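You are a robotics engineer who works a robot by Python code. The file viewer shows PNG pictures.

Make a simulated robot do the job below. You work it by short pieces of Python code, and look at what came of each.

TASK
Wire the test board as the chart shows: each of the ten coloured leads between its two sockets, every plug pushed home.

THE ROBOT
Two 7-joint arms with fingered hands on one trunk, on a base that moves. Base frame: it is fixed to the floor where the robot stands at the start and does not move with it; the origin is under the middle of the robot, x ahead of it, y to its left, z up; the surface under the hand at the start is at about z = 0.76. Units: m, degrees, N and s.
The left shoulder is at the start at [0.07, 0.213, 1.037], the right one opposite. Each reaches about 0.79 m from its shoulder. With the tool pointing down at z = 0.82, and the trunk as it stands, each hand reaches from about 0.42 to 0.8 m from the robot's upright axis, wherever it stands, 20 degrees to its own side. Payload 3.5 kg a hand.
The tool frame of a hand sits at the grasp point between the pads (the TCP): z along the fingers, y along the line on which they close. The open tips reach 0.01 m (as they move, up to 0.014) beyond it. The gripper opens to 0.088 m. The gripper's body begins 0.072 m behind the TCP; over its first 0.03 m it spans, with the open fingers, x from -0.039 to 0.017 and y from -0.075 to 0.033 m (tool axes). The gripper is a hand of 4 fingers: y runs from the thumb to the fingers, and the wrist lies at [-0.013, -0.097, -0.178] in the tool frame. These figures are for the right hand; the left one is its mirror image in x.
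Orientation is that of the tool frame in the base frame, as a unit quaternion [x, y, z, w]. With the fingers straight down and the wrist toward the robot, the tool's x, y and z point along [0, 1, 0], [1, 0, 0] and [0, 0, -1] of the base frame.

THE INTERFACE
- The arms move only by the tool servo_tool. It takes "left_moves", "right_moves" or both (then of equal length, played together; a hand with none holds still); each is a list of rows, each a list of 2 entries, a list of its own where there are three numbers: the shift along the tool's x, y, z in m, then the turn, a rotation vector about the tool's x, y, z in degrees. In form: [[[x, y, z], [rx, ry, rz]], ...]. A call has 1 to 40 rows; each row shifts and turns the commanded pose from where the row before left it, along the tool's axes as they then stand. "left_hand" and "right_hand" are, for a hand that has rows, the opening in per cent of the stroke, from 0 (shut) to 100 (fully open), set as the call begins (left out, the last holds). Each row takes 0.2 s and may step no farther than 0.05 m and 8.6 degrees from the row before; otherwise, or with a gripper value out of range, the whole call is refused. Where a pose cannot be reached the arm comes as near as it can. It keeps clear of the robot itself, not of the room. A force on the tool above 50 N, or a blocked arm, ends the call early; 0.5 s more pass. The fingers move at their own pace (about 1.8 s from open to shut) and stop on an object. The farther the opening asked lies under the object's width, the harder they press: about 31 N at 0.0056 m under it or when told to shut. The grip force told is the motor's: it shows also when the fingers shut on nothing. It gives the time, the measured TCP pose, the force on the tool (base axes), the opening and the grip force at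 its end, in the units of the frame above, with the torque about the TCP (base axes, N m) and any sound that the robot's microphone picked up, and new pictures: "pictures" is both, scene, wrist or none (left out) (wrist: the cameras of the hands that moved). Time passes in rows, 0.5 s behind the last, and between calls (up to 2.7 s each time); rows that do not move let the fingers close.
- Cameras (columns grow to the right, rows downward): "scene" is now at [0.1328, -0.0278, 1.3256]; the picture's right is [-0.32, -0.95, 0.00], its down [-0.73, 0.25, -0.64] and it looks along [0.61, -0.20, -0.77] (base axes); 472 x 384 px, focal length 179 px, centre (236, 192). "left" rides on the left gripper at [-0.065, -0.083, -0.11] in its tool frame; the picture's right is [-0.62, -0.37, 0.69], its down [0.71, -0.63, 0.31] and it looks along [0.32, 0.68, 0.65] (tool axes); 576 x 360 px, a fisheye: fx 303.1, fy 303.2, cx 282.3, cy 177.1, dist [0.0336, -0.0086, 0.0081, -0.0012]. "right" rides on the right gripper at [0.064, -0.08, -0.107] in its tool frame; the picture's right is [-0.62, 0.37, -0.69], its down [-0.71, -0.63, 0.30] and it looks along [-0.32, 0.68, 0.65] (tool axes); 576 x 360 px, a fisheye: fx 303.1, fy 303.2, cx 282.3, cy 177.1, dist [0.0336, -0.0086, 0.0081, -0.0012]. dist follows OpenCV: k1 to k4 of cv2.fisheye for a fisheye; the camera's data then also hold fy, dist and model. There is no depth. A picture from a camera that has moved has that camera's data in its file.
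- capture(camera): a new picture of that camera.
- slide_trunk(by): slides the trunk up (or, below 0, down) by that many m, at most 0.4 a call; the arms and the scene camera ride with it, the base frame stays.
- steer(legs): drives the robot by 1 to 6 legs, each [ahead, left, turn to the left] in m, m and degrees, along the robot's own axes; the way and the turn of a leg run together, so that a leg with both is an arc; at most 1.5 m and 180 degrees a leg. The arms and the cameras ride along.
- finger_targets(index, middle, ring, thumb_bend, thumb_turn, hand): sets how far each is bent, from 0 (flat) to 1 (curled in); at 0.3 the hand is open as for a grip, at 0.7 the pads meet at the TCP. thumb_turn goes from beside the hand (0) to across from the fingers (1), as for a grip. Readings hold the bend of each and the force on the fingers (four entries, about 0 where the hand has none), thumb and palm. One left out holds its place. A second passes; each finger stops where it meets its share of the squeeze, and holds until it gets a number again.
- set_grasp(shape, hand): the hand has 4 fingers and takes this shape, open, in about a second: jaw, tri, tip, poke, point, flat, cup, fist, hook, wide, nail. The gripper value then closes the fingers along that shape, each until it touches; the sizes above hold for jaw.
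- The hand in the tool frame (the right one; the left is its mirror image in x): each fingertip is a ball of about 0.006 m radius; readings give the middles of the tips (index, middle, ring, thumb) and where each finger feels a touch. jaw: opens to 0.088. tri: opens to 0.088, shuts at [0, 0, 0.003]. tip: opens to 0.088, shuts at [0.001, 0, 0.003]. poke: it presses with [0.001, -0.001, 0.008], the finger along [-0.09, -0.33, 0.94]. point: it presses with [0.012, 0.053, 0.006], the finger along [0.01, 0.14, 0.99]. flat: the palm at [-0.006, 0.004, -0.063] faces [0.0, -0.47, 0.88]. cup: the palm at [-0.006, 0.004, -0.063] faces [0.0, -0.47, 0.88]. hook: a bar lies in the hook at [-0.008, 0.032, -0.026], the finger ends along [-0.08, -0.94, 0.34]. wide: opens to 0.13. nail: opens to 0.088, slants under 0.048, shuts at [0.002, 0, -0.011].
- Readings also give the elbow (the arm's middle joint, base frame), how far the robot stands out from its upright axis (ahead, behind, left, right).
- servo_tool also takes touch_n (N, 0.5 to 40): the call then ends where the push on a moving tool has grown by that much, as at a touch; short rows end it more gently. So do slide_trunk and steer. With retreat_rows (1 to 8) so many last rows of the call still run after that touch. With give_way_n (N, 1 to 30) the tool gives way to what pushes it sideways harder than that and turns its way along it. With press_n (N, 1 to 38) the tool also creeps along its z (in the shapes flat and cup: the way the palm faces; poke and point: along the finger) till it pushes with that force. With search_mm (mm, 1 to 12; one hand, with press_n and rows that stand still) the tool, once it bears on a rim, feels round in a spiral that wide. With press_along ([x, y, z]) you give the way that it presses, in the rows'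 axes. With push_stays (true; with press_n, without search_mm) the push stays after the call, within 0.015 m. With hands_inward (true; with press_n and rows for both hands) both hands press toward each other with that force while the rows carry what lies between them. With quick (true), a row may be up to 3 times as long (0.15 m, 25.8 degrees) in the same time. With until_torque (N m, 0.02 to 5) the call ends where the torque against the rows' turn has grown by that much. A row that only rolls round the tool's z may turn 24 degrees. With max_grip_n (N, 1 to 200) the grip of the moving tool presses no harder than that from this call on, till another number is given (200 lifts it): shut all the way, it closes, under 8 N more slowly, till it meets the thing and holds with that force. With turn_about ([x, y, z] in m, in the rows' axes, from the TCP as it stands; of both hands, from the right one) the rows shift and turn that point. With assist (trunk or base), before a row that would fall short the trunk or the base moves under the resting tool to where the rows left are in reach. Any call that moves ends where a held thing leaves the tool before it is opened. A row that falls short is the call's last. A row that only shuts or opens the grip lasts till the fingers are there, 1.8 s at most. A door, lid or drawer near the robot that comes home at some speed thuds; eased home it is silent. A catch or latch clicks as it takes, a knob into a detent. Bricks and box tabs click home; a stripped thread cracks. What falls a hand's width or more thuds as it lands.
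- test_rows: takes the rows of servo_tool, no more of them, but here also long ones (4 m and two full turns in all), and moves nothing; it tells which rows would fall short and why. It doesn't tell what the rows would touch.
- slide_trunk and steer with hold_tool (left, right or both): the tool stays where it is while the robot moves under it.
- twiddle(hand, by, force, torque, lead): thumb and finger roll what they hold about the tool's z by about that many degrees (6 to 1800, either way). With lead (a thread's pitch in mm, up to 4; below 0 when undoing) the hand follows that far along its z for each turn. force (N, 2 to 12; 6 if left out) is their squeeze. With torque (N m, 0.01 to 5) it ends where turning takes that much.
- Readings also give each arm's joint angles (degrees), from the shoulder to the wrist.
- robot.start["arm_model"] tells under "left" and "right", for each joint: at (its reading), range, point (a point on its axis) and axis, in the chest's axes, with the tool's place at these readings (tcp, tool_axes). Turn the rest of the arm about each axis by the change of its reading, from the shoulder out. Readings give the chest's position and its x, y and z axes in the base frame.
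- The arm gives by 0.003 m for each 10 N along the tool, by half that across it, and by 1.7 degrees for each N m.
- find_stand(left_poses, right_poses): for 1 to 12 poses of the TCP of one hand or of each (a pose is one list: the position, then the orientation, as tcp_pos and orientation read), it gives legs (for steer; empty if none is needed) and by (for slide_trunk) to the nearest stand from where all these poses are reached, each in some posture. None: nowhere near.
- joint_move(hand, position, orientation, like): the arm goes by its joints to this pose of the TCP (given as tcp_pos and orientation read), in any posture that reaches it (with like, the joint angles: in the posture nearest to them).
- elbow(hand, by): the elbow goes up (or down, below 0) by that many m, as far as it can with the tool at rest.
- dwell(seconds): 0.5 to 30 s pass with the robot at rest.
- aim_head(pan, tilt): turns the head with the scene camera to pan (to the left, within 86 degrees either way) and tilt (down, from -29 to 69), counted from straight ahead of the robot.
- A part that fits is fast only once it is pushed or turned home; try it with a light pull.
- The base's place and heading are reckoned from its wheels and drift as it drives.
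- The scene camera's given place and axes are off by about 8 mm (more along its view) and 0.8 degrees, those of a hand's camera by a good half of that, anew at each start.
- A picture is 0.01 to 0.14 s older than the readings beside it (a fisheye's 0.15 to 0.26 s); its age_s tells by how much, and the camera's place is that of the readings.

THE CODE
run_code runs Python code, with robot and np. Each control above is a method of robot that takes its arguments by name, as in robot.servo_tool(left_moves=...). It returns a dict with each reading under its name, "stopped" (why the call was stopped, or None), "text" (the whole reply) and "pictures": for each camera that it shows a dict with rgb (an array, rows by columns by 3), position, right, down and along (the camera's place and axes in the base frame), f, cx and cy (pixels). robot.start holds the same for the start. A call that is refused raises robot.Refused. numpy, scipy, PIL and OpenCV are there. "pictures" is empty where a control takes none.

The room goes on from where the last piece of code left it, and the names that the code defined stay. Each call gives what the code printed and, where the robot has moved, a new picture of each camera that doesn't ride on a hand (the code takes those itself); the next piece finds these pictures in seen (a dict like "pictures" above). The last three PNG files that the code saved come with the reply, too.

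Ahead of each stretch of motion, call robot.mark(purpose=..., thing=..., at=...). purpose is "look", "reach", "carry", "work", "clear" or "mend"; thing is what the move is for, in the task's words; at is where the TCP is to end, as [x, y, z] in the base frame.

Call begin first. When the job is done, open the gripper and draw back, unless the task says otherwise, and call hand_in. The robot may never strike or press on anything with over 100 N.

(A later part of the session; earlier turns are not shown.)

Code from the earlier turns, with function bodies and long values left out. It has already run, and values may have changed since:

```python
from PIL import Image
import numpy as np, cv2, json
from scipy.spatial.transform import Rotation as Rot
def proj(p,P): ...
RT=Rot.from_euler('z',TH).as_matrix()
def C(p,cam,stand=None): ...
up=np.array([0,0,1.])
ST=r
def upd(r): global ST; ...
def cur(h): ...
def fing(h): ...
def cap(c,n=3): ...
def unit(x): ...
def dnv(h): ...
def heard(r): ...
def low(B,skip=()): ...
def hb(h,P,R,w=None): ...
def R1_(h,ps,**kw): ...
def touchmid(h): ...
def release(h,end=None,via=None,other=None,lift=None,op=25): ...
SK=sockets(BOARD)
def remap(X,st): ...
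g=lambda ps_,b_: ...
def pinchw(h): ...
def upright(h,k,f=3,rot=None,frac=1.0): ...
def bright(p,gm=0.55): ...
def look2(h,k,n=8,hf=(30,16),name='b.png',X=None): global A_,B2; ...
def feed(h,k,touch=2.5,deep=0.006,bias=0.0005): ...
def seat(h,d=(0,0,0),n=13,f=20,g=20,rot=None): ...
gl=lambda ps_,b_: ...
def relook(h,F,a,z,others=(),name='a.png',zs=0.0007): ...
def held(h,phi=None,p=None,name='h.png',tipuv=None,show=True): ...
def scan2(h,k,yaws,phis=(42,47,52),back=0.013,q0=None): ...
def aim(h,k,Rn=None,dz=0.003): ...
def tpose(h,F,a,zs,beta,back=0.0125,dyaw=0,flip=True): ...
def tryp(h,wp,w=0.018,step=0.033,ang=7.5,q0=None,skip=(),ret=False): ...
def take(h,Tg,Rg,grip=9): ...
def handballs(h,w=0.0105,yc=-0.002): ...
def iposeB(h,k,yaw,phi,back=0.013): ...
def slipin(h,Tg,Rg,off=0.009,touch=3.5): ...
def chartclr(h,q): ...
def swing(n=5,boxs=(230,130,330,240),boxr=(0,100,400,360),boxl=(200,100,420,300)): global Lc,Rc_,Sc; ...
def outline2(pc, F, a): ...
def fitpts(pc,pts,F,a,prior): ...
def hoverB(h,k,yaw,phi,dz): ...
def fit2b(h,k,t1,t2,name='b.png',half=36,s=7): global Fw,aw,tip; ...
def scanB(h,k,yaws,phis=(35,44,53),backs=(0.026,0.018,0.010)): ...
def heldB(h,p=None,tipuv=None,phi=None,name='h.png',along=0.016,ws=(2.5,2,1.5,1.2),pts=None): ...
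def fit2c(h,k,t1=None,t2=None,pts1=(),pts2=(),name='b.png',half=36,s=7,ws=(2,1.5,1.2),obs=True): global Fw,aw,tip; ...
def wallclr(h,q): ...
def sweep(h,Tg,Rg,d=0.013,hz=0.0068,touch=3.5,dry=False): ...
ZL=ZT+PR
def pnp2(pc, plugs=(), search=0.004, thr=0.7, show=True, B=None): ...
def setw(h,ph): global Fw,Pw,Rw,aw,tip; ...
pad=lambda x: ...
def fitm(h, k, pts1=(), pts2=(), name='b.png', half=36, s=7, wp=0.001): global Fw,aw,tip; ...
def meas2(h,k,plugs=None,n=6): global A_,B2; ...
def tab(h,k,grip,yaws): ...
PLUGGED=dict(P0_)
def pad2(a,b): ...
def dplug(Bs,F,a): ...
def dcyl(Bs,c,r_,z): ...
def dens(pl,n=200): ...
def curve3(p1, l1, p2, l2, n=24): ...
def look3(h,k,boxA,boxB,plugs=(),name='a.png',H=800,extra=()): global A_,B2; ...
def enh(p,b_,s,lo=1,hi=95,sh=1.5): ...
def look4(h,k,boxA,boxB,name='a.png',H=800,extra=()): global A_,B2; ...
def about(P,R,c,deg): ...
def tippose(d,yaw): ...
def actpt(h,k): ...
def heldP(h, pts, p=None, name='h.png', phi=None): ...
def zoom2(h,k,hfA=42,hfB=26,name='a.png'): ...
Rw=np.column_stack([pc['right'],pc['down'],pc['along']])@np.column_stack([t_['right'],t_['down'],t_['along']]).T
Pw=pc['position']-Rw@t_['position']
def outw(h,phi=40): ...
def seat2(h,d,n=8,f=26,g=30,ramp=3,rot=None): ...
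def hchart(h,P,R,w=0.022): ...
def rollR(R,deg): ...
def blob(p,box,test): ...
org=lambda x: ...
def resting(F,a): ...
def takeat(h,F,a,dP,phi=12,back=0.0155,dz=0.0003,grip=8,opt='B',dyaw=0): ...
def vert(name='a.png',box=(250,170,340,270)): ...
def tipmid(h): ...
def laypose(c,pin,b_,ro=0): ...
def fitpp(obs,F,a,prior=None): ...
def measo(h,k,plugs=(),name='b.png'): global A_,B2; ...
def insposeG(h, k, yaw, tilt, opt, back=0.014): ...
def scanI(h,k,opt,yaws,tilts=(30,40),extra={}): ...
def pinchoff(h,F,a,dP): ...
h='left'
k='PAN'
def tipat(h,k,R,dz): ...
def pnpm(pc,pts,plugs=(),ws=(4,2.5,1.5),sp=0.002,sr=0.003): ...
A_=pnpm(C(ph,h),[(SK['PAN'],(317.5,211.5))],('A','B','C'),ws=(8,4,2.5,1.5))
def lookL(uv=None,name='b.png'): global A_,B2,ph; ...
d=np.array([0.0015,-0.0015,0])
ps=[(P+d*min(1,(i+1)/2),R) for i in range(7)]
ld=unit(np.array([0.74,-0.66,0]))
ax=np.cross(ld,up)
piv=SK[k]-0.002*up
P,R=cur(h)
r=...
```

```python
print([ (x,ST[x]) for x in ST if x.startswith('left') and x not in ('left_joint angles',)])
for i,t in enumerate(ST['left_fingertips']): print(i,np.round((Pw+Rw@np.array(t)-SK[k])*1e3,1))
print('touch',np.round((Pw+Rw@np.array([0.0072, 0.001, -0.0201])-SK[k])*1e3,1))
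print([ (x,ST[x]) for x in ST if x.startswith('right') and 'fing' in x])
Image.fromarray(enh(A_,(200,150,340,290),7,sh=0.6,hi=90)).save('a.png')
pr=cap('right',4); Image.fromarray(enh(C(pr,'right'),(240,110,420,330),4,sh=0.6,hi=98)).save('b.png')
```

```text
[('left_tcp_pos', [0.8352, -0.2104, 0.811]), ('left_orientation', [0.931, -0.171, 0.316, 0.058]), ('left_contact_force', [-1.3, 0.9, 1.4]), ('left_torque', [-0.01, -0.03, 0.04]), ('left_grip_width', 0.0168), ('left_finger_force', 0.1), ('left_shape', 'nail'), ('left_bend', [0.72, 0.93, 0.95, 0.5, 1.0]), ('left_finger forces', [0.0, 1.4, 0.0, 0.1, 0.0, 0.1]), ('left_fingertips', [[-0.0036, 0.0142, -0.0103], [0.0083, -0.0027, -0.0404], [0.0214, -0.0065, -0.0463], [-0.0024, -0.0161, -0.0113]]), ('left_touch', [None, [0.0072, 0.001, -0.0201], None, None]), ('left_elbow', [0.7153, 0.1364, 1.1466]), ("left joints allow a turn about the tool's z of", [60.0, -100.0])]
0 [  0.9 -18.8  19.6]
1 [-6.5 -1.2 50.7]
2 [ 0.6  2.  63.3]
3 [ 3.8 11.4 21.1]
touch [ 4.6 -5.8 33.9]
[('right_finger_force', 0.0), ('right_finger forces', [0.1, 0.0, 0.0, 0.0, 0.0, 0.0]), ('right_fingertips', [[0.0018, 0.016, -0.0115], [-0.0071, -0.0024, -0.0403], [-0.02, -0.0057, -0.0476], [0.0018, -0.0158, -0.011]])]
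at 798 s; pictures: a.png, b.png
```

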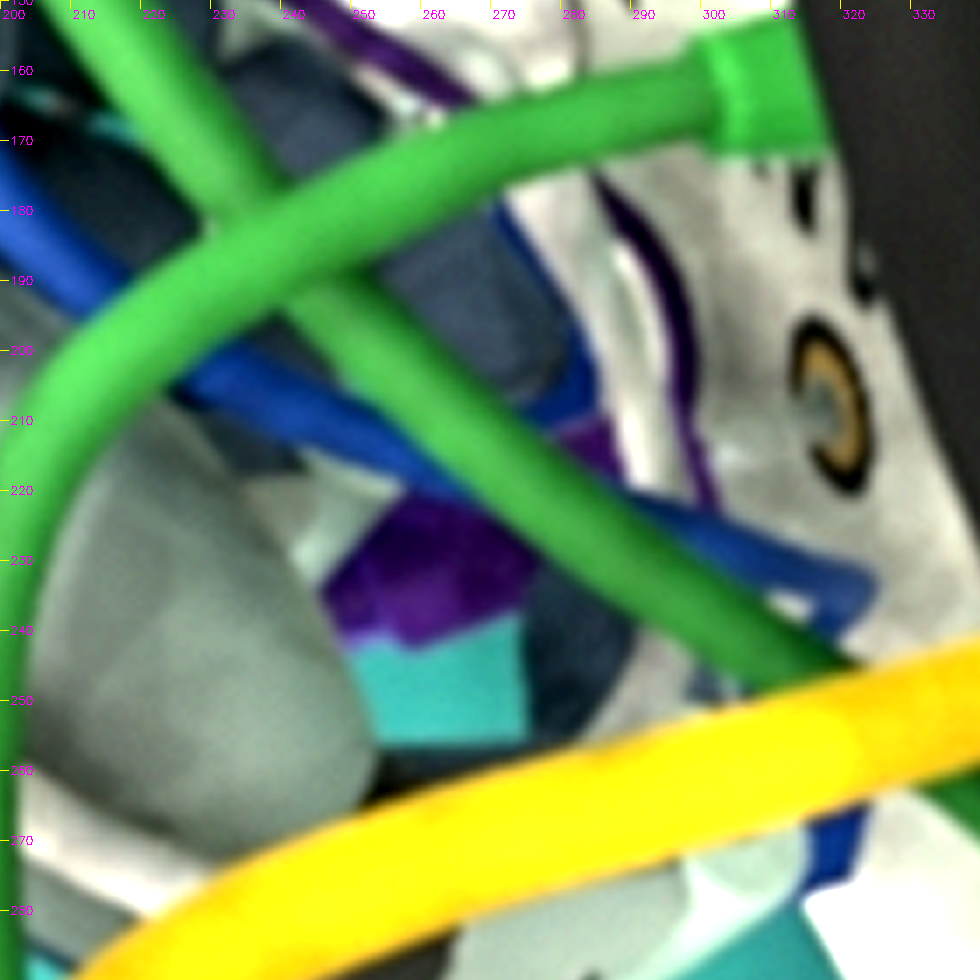

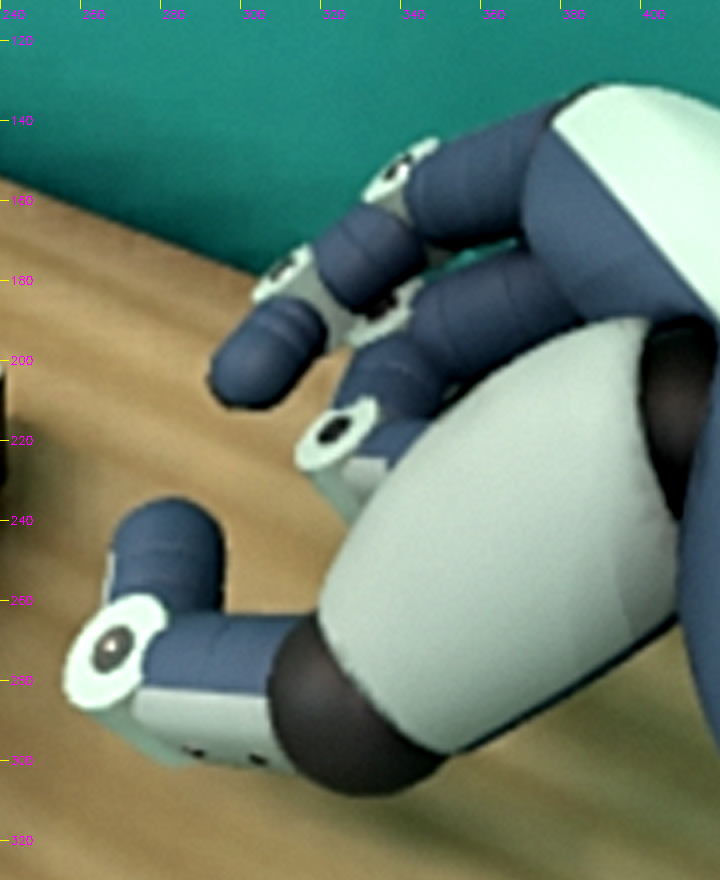

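```python
r=upd(robot.finger_targets(middle=1.0,ring=1.0,hand='left')); print(ST['left_bend'],ST['left_fingertips'],ST['left_finger forces'])
P,R=cur(h); d=np.array([0.0045,0.0,0.0043])
r=R1_(h,[(P+np.array([0.001,0,0.002]),R),(P+np.array([0.003,0,0.0038]),R),(P+d,R)]); fing(h); print(heard(r))
lookL()
```

```text
[0.72, 0.96, 1.0, 0.5, 1.0] [[-0.0036, 0.0142, -0.0103], [0.0091, -0.0034, -0.0437], [0.0219, -0.0084, -0.053], [-0.0025, -0.0153, -0.0118]] [0.0, 0.0, 0.0, 0.0, 0.5, 0.0]
t 800.1 stopped None base [0.3113, 0.0254, -18.6] chest [0.3176, 0.0207, 1.2587]
left T [0.8663 0.0257 0.8155] F [0.8, 0.1, -0.4] w 0.0149 gf 0.3 q [71.6, 8.9, 58.5, 64.8, 0.9, 7.2, -140.0] elbT [0.647 0.326 1.152]
  err left [ 1.  -0.3  0.2] [0. 0. 0.]
left ff [0.1, 0.0, 0.1, 0.1, 0.2, 0.0] tips [-0.0036, 0.0142, -0.0103] [-0.0025, -0.0153, -0.0118] []
[]
pnpm shift [ 0.4  1.7 -1.3] [-0.01  0.01 -0.  ] []
pose diff [ 0.6  1.8 -1.3]
[array([328.5, 202.5]), array([319.7, 204.8]), array([308.9, 207.5]), array([292. , 211.8]), array([262.3, 219.1])] pinch None tipmid [ 6.7 -4.4 25.2]
at 800 s; pictures: scene, b.png
```

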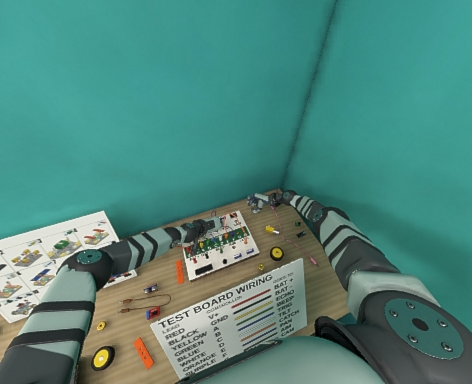

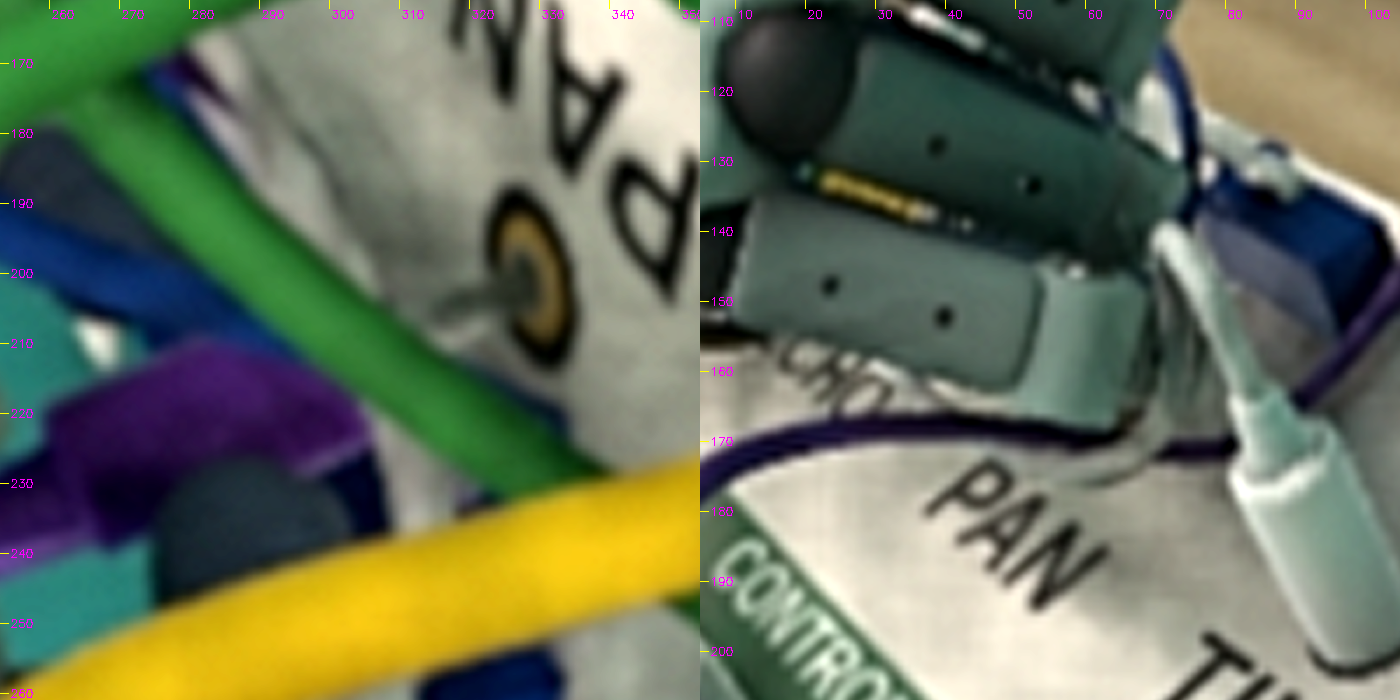

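```python
P,R=cur(h); d=np.array([0.0037,0.0018,-0.001])
r=R1_(h,[(P+0.5*d,R),(P+d,R)])
P,R=cur(h)
r=R1_(h,[(P,R)]*3,left_hand=0,max_grip_n=9); fing(h); print(heard(r),'outw',outw(h) if touchmid(h) is not None else None,ST['left_bend'])
lookL()
```

```text
t 801.0 stopped None base [0.3113, 0.0254, -18.6] chest [0.3176, 0.0208, 1.2588]
left T [0.8707 0.0269 0.8146] F [0.4, -0.7, 0.0] w 0.0148 gf 0.1 q [71.5, 8.7, 58.3, 63.4, 0.7, 6.1, -139.9] elbT [0.649 0.326 1.15 ]
  err left [ 0.7 -0.7  0.1] [0. 0. 0.]
t 802.8 stopped None base [0.3113, 0.0254, -18.6] chest [0.3176, 0.0207, 1.2588]
left T [0.8707 0.0268 0.8147] F [0.2, 0.2, -0.3] w 0.0065 gf 9.0 q [71.5, 8.7, 58.4, 63.4, 0.8, 6.0, -139.9] elbT [0.649 0.326 1.15 ]
  err left [ 0.  -0.1  0.1] [0. 0. 0.]
left ff [7.1, 0.0, 0.0, 0.0, 6.7, 0.0] tips [-0.0026, 0.0077, -0.0113] [-0.0027, -0.011, -0.0121] ['left_touch: [[-0.0035, 0.0039, -0.0101], -, -, [-0.0023, -0.0069, -0.011]]']
[] outw [ 0.5 -1.1] [0.74, 0.99, 1.0, 0.5, 1.0]
pnpm shift [ 1.3  1.5 -1.3] [-0.02  0.02  0.01] []
pose diff [ 0.9  2.5 -0.8]
[array([327.4, 193.4]), array([318.6, 195.6]), array([307.6, 198.2]), array([290.4, 202.4]), array([260.3, 209.5])] pinch [11.2 -2.2 25.1] tipmid [11.1 -1.1 25.6]
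at 803 s; pictures: scene, b.png
```

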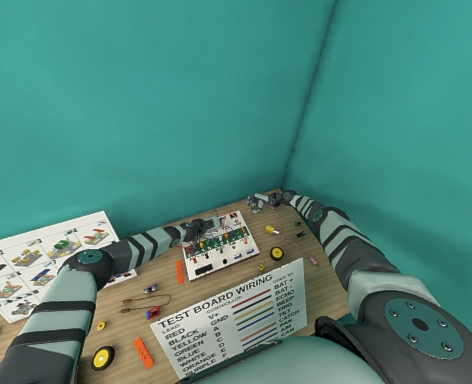

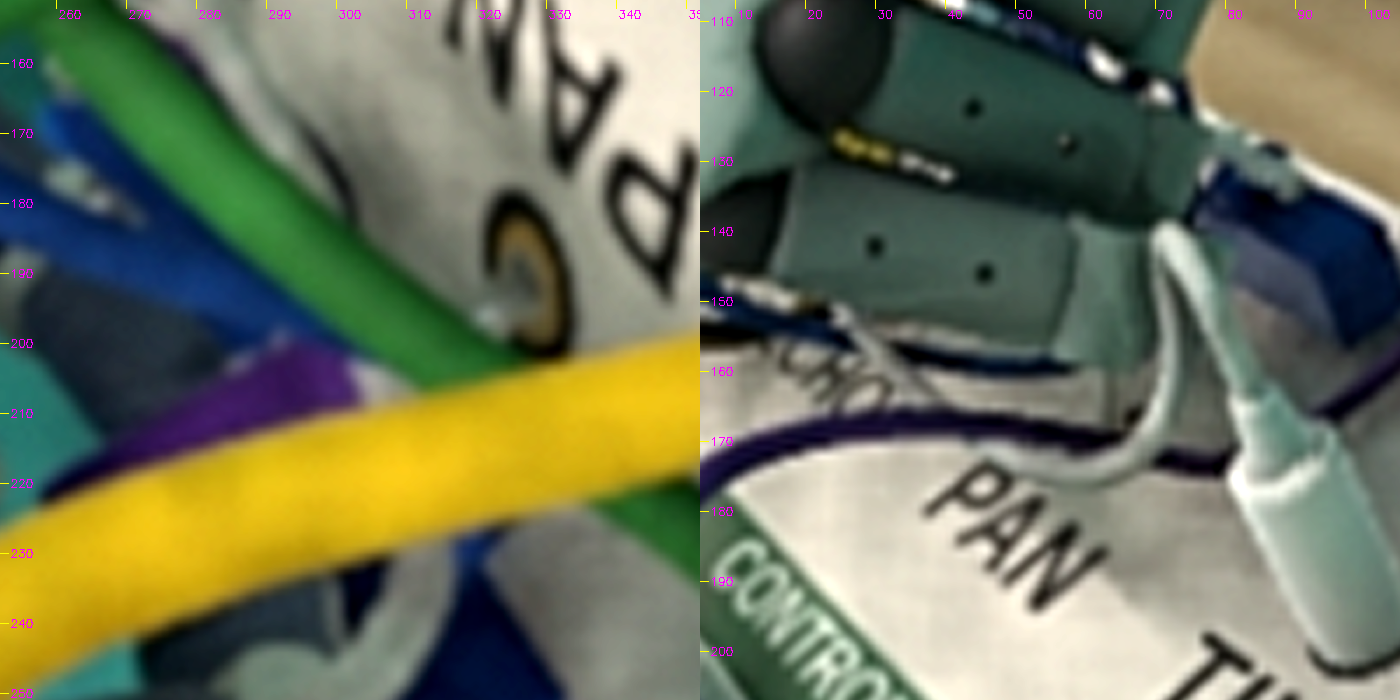

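```python
P,R=cur(h); d=SK[k]-pinchw(h); d[2]=0; d=d*0.95; print(d)
ps=[(P+np.array([0,0,-0.0005]),R)]+[(P+d*min(1,(i+1)/8),R) for i in range(11)]
r=R1_(h,ps,left_hand=0,max_grip_n=12,press_n=4,press_along=dnv(h)); fing(h); print(heard(r),'moved',np.round((cur(h)[0]-P)*1e3,1),'mean F (T)',np.round(RT.T@np.array(r[h+'_mean force']),1),'outw',outw(h) if touchmid(h) is not None else None)
lookL()
```

```text
[-0.01064827  0.00208262  0.        ]
t 805.3 stopped None base [0.3113, 0.0254, -18.6] chest [0.3176, 0.0205, 1.2587]
left T [0.8614 0.0291 0.8156] F [2.4, -2.2, 3.8] w 0.0049 gf 11.7 q [72.0, 9.8, 57.8, 66.8, -0.1, 8.3, -139.9] elbT [0.65  0.326 1.151]
  err left [1.4 0.3 0.9] [-0.3 -0.1  0.1]
left ff [11.2, 0.0, 0.0, 0.1, 9.9, 0.0] tips [-0.0028, 0.0078, -0.0099] [-0.001, -0.0108, -0.0119] ['left_touch: [[-0.0016, 0.005, -0.008], -, -, [-0.0013, -0.0067, -0.01]]']
[] moved [-9.3  2.3  0.9] mean F (T) [ 2.5 -1.7  4.1] outw [ 1.5 -1.2]
pnpm shift [ 1.2  1.7 -0.2] [-0.01  0.01  0.  ] []
pose diff [ 1.3  0.7 -0.4]
[array([326.9, 205.3]), array([318.4, 207.5]), array([307.8, 210.2]), array([291.4, 214.4]), array([262.6, 221.5])] pinch [ 3.9 -2.1 26.1] tipmid [ 3.3 -1.4 26.8]
at 805 s; pictures: scene, b.png
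```

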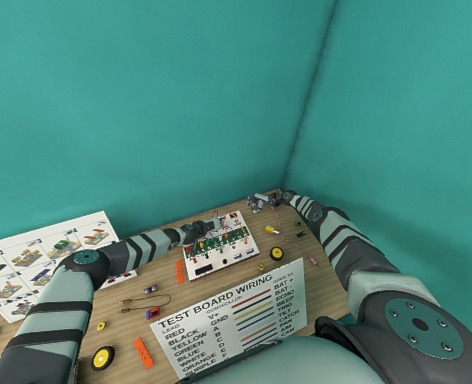

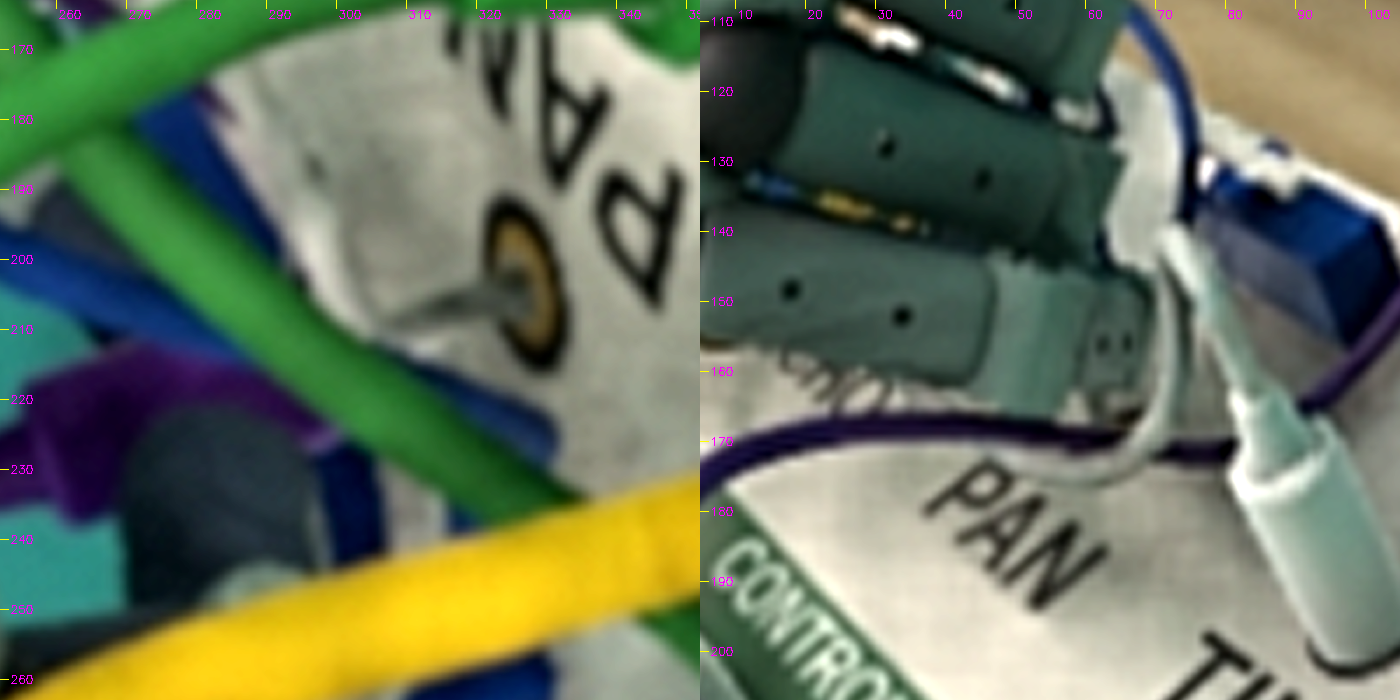

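```python
P,R=cur(h); d=np.array([-0.005,0.0012,0])
ps=[(P+d*min(1,(i+1)/5),R) for i in range(9)]
r=R1_(h,ps,left_hand=0,max_grip_n=13,press_n=5,press_along=dnv(h)); fing(h); print(heard(r),'moved',np.round((cur(h)[0]-P)*1e3,1),'mean F (T)',np.round(RT.T@np.array(r[h+'_mean force']),1),'outw',outw(h) if touchmid(h) is not None else None)
lookL()
```

```text
t 807.3 stopped None base [0.3113, 0.0254, -18.6] chest [0.3173, 0.0203, 1.2588]
left T [0.8566 0.0281 0.8152] F [1.8, -3.8, 4.6] w 0.0042 gf 12.5 q [72.0, 10.4, 57.4, 68.2, -0.8, 9.3, -140.1] elbT [0.647 0.333 1.149]
  err left [ 0.2 -2.2 -0.4] [-0.1 -0.1  0.1]
left ff [15.2, 0.0, 0.0, 0.0, 12.0, 0.0] tips [-0.0028, 0.0078, -0.009] [0.0001, -0.0097, -0.0113] ['left_touch: [[-0.003, 0.0051, -0.0057], -, -, [0.0, -0.0061, -0.0086]]']
[] moved [-4.8 -1.  -0.4] mean F (T) [ 3.1 -3.2  5.1] outw [ 1.7 -2.5]
pnpm shift [ 0.7  1.8 -1. ] [-0.01  0.01  0.  ] []
pose diff [ 1.1  2.6 -0.9]
[array([323.3, 211.7]), array([314.9, 213.9]), array([304.5, 216.7]), array([288.4, 220.8]), array([260.2, 227.9])] pinch [-0.3 -1.7 24.3] tipmid [-1.  -1.5 25.5]
at 808 s; pictures: scene, b.png
```

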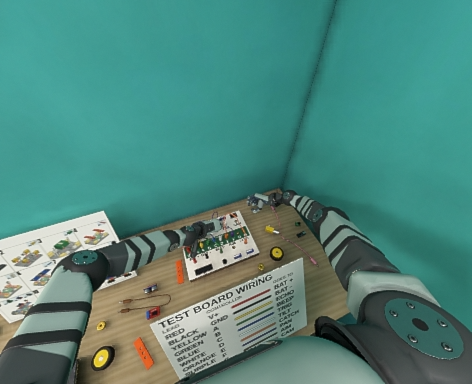

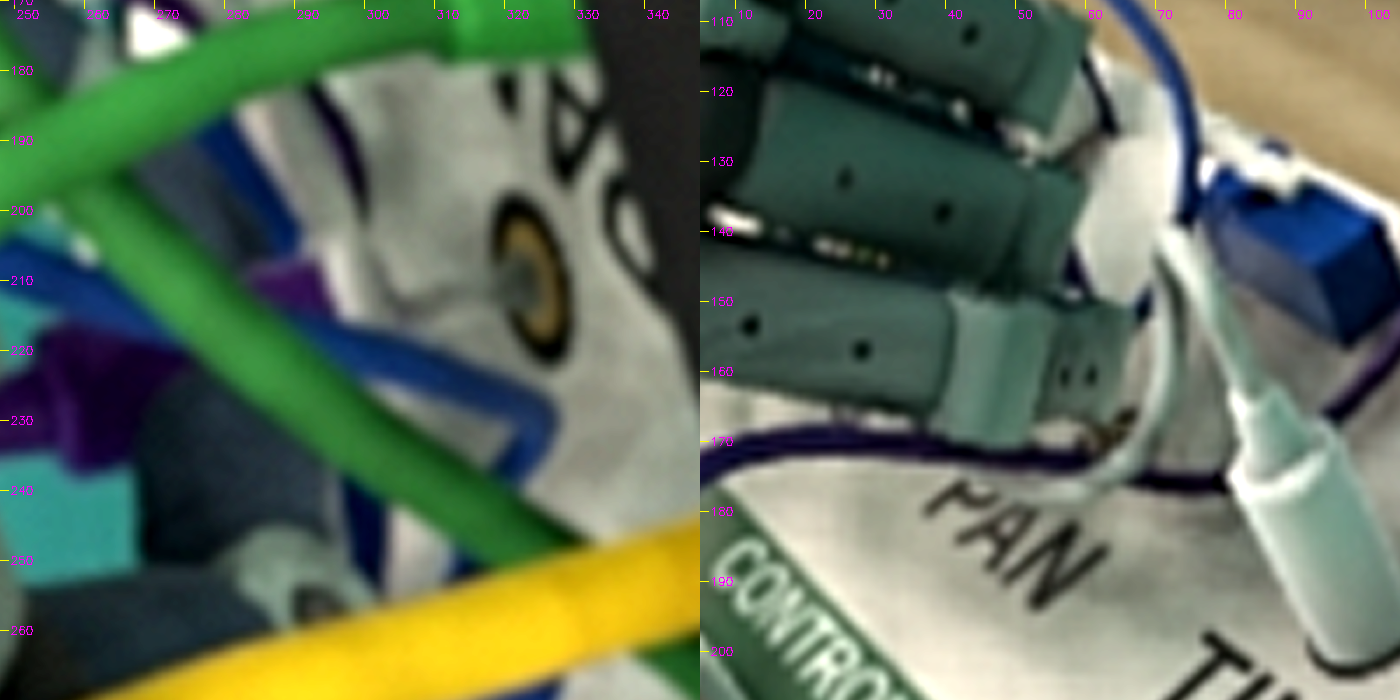

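```python
r=seat2(h,(-0.0018,0.0003,0),n=8,f=22,g=30)
lookL()
```

```text
t 810.2 stopped None base [0.3113, 0.0254, -18.6] chest [0.3135, 0.0215, 1.2571]
left T [0.8564 0.0286 0.8018] F [3.5, 0.2, 21.0] w 0.0027 gf 30.1 q [69.7, 8.9, 56.4, 64.3, -3.1, 8.0, -140.5] elbT [0.643 0.326 1.144]
  err left [  1.7   0.2 -13.4] [-0.6 -0.4  0. ]
left ff [29.6, 0.1, 0.1, 0.0, 31.0, 0.0] tips [-0.0024, 0.0088, -0.0085] [0.0005, -0.0101, -0.012] ['left_touch: [[-0.001, 0.0049, -0.0051], -, -, [0.0002, -0.0063, -0.0075]]']
['heard: snap'] moved mm [ -0.1   0.5 -13.4] F (T) [ 3.3  1.2 21. ] outw [ 2.9 -2.8]
pnpm shift [ 0.6  1.9 -0. ] [-0.01  0.01  0.  ] []
pose diff [1.5 1.8 0.4]
[array([302.8, 217.3]), array([293.8, 219.6]), array([282.8, 222.4]), array([265.8, 226.6]), array([236.4, 233.7])] pinch [ 0.8 -2.1 12.3] tipmid [-0.5 -2.1 13.7]
at 810 s; pictures: scene, b.png
```

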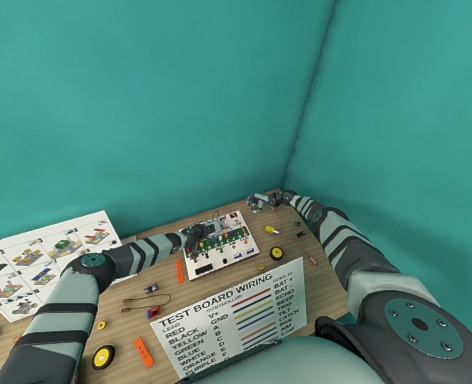

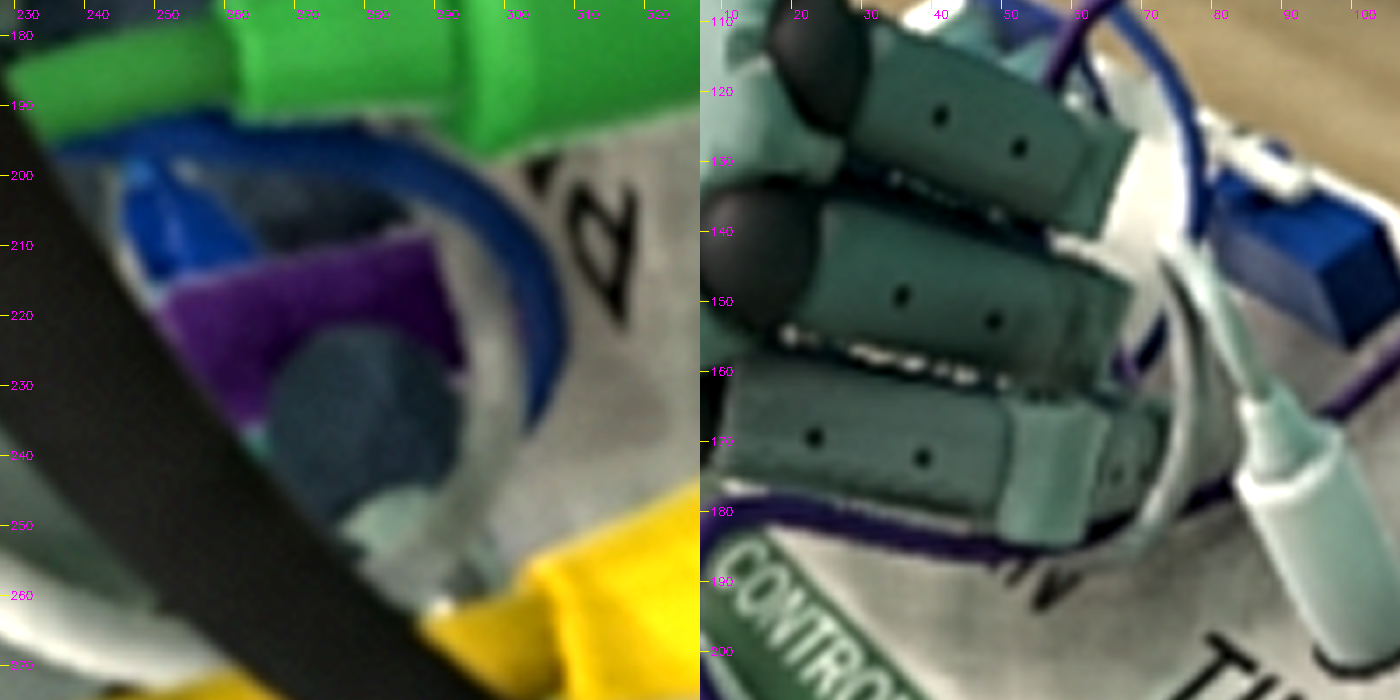

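```python
PLUGGED['PAN']='purple' if isinstance(list(PLUGGED.values())[0],str) else list(PLUGGED.values())[0]
print(PLUGGED)
P,R=cur(h)
ps=release(h,end=(P+np.array([-0.004,0.004,0.07]),R),lift=0.0075)
P,R=cur(h)
ps=[(P+0.0005*up,R),(P+0.0015*up,R)]+[(P+np.array([-0.002,0.0,0.0])*min(1,i/2)+0.0015*up+0.005*i*up,R) for i in range(1,13)]
r=R1_(h,ps,left_hand=21,touch_n=3,pictures='both'); fing(h)
ph=cap(h,3); Image.fromarray(enh(C(ph,h),(0,0,576,360),2,sh=0.4,hi=99)).save('a.png')
pr=cap('right',3); Image.fromarray(enh(C(pr,'right'),(0,0,300,360),3,sh=0.4,hi=99)).save('b.png')
```

```text
{'V+': 'red', 'BAT+': 'red', 'GND': 'black', 'BAT-': 'black', 'A': 'yellow', 'ECHO': 'yellow', 'B': 'green', 'BEEP': 'green', 'TRIG': 'blue', 'C': 'blue', 'D': 'white', 'TILT': 'white', 'E': 'orange', 'CATCH': 'orange', 'F': 'purple', 'PAN': 'purple'}
t 811.0 stopped None base [0.3113, 0.0254, -18.6] chest [0.3165, 0.0212, 1.2578]
left T [0.8564 0.0286 0.802 ] F [1.4, -1.0, 9.5] w 0.0025 gf 30.1 q [70.4, 9.0, 56.1, 65.0, -2.4, 8.3, -139.8] elbT [0.646 0.328 1.141]
  err left [ 0.   0.  -7.3] [0.5 0.4 0.1]
left ff [29.0, 0.0, 0.0, 0.0, 28.9, 0.0] tips [-0.0024, 0.0088, -0.0085] [0.0005, -0.0101, -0.012] ['left_touch: [[-0.0019, 0.0047, -0.0054], -, -, [0.0004, -0.0057, -0.0066]]']
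t 812.3 stopped stopped in row 1 (left hand): the force on the tool changed by as much as was asked; the commanded pose now lies on the row's line, as far along as the tool got base [0.3113, 0.0255, -18.6] chest [0.3162, 0.0224, 1.2583]
left T [0.8548 0.0295 0.8029] F [-2.3, 4.3, 3.3] w 0.0213 gf 0.2 q [70.5, 9.3, 55.7, 65.7, -3.2, 8.6, -139.7] elbT [0.649 0.33  1.142]
  err left [  0.4   0.9 -60.6] [-0.4 -0.1  0.1]
left ff [0.1, 2.2, 0.1, 0.1, 0.0, 0.0] tips [-0.0026, 0.0156, -0.0096] [-0.0016, -0.018, -0.0109] ['left_touch: [-, [0.012, 0.0032, -0.0219], -, -]']
at 812 s; pictures: scene, a.png, b.png
```

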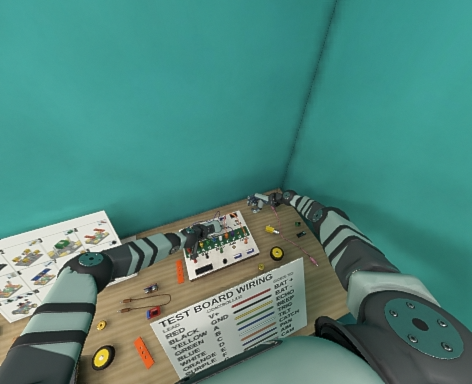

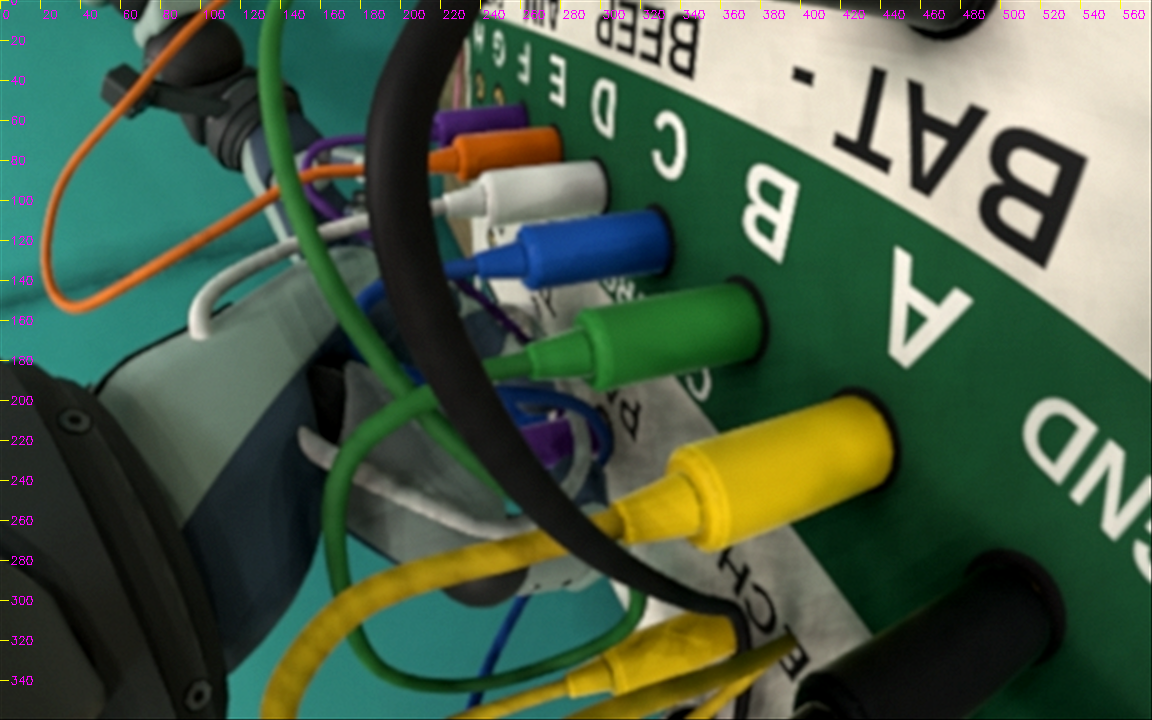

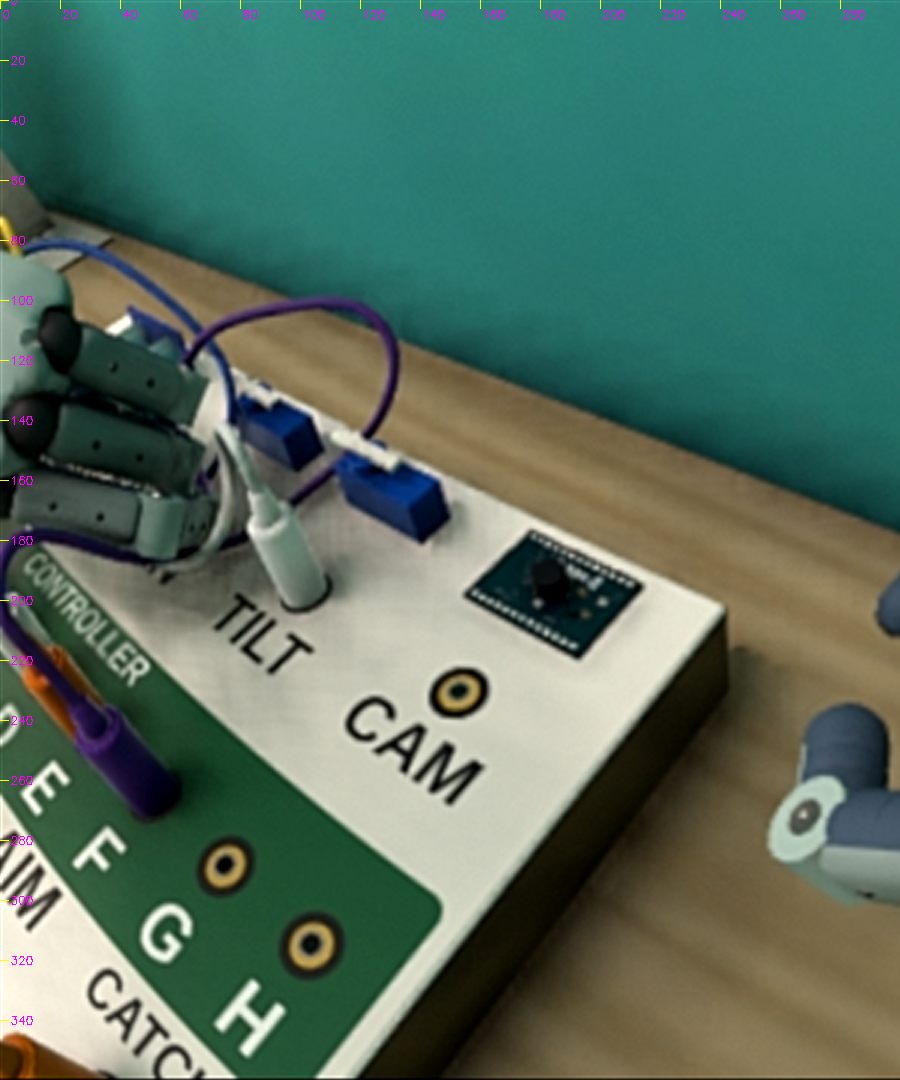

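```python
P,R=cur(h)
r=R1_(h,[(P+np.array([-0.001,0,0.004]),R),(P+np.array([-0.002,0,0.010]),R)]); fing(h)
P,R=cur(h)
ps=[(P+np.array([-0.001,0.0,0.0])*min(1,i/2)+0.005*i*up,R) for i in range(1,13)]
r=R1_(h,ps,touch_n=3); fing(h)
ph=cap(h,3); Image.fromarray(enh(C(ph,h),(0,0,576,360),2,sh=0.4,hi=99)).save('a.png')
pr=cap('right',3); Image.fromarray(enh(C(pr,'right'),(0,0,300,360),3,sh=0.4,hi=99)).save('b.png')
```

```text
t 813.2 stopped None base [0.3114, 0.0253, -18.6] chest [0.3172, 0.0215, 1.2584]
left T [0.8551 0.0275 0.8119] F [-0.1, 0.6, 0.9] w 0.0193 gf 0.1 q [72.0, 10.0, 55.7, 68.3, -2.4, 10.0, -139.1] elbT [0.649 0.331 1.15 ]
  err left [ 2.3 -2.  -1. ] [0.2 0.  0.1]
left ff [0.0, 0.0, 0.0, 0.1, 0.0, 0.0] tips [-0.002, 0.0164, -0.0109] [-0.0026, -0.0159, -0.0124] []
t 816.2 stopped None base [0.3113, 0.0254, -18.6] chest [0.3172, 0.0217, 1.258]
left T [0.8537 0.0301 0.8737] F [0.4, 0.5, 0.2] w 0.0192 gf 0.1 q [80.8, 14.3, 58.1, 80.6, 3.7, 13.8, -135.5] elbT [0.663 0.356 1.197]
  err left [-0.4  2.6  1.8] [-0.1  0.1 -0. ]
left ff [0.0, 0.0, 0.1, 0.0, 0.0, 0.0] tips [-0.002, 0.0164, -0.0109] [-0.0026, -0.0159, -0.0124] []
at 816 s; pictures: scene, a.png, b.png
```

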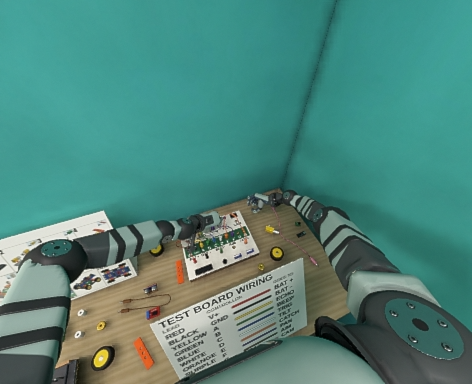

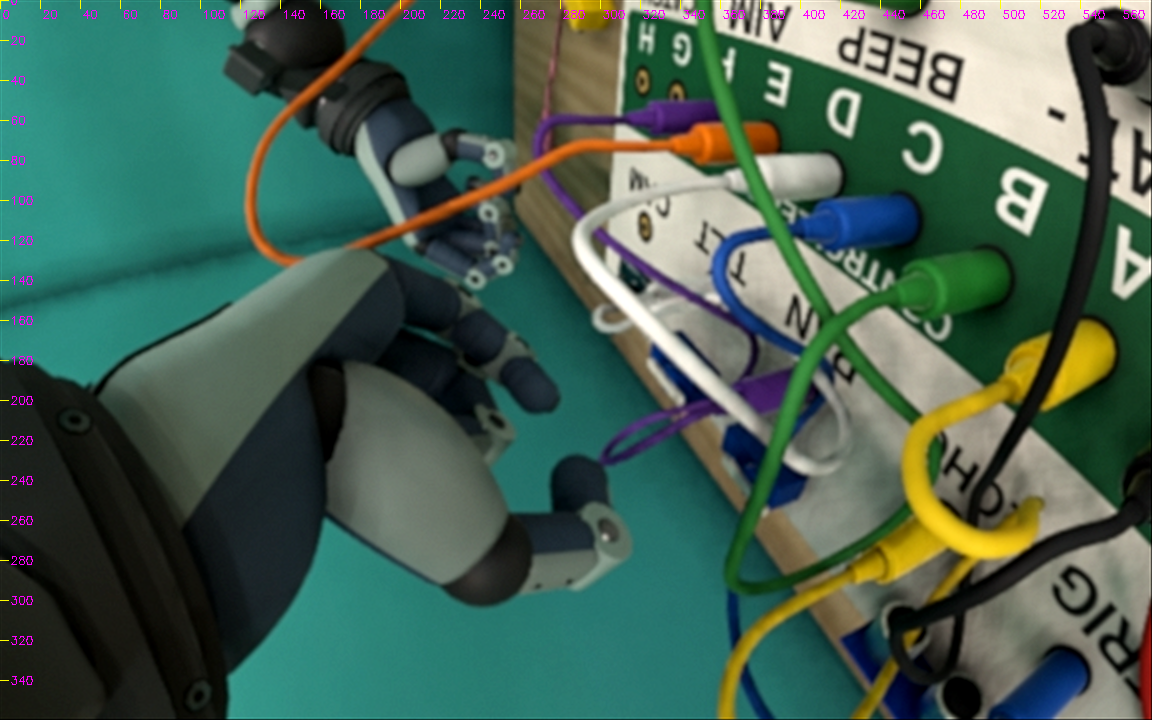

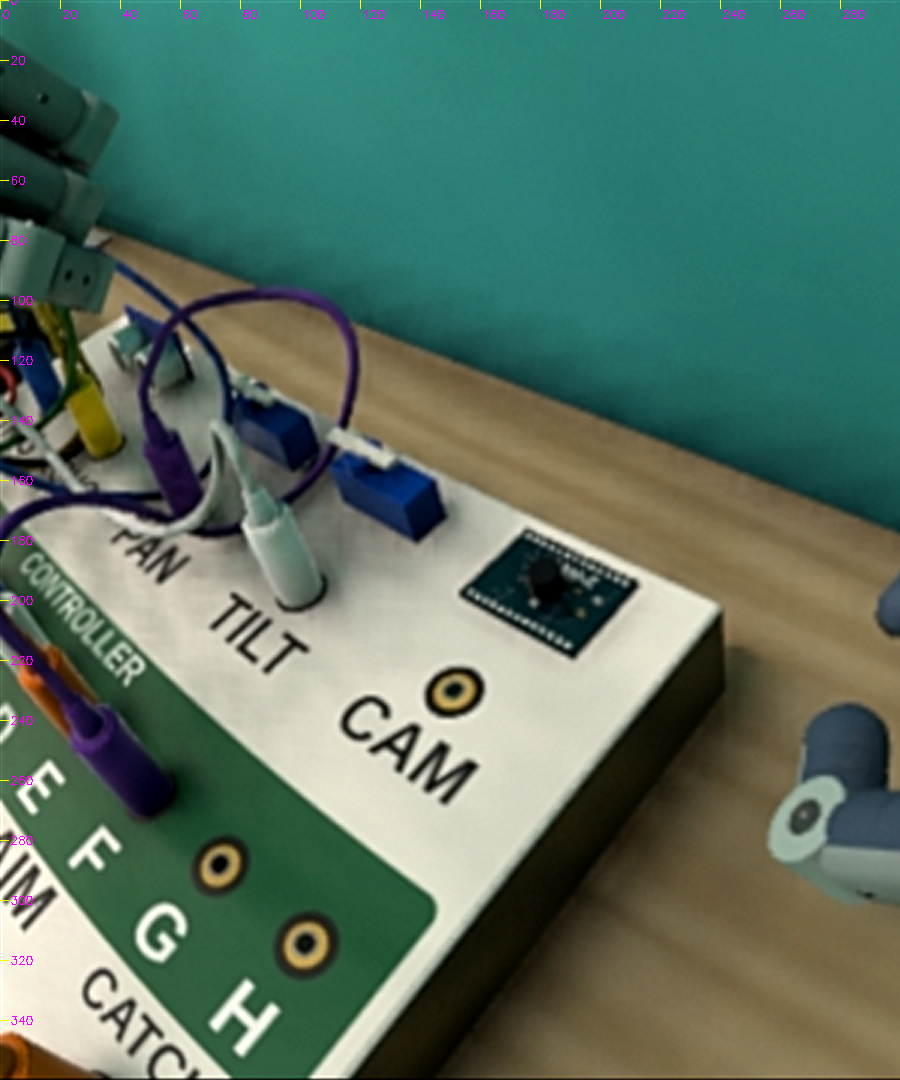

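```python
sc=C(cap('scene',8),'scene')
Image.fromarray(enh(sc,(95,235,215,345),9,sh=0.8,hi=99)).save('a.png')
Image.fromarray(enh(sc,(225,175,345,285),9,sh=0.8,hi=99)).save('b.png')
print(proj(sc,np.array([0.700,0.429,ZL])),proj(sc,np.array([0.67,0.434,ZL])),proj(sc,np.array([0.891,-0.298,ZL])),proj(sc,np.array([0.549,-0.324,ZL])))
```

```text
[122.60856145 301.26716244] [121.00786005 310.80702623] [271.09011243 204.57268739] [315.68024115 264.58802433]
at 816 s; pictures: a.png, b.png
```

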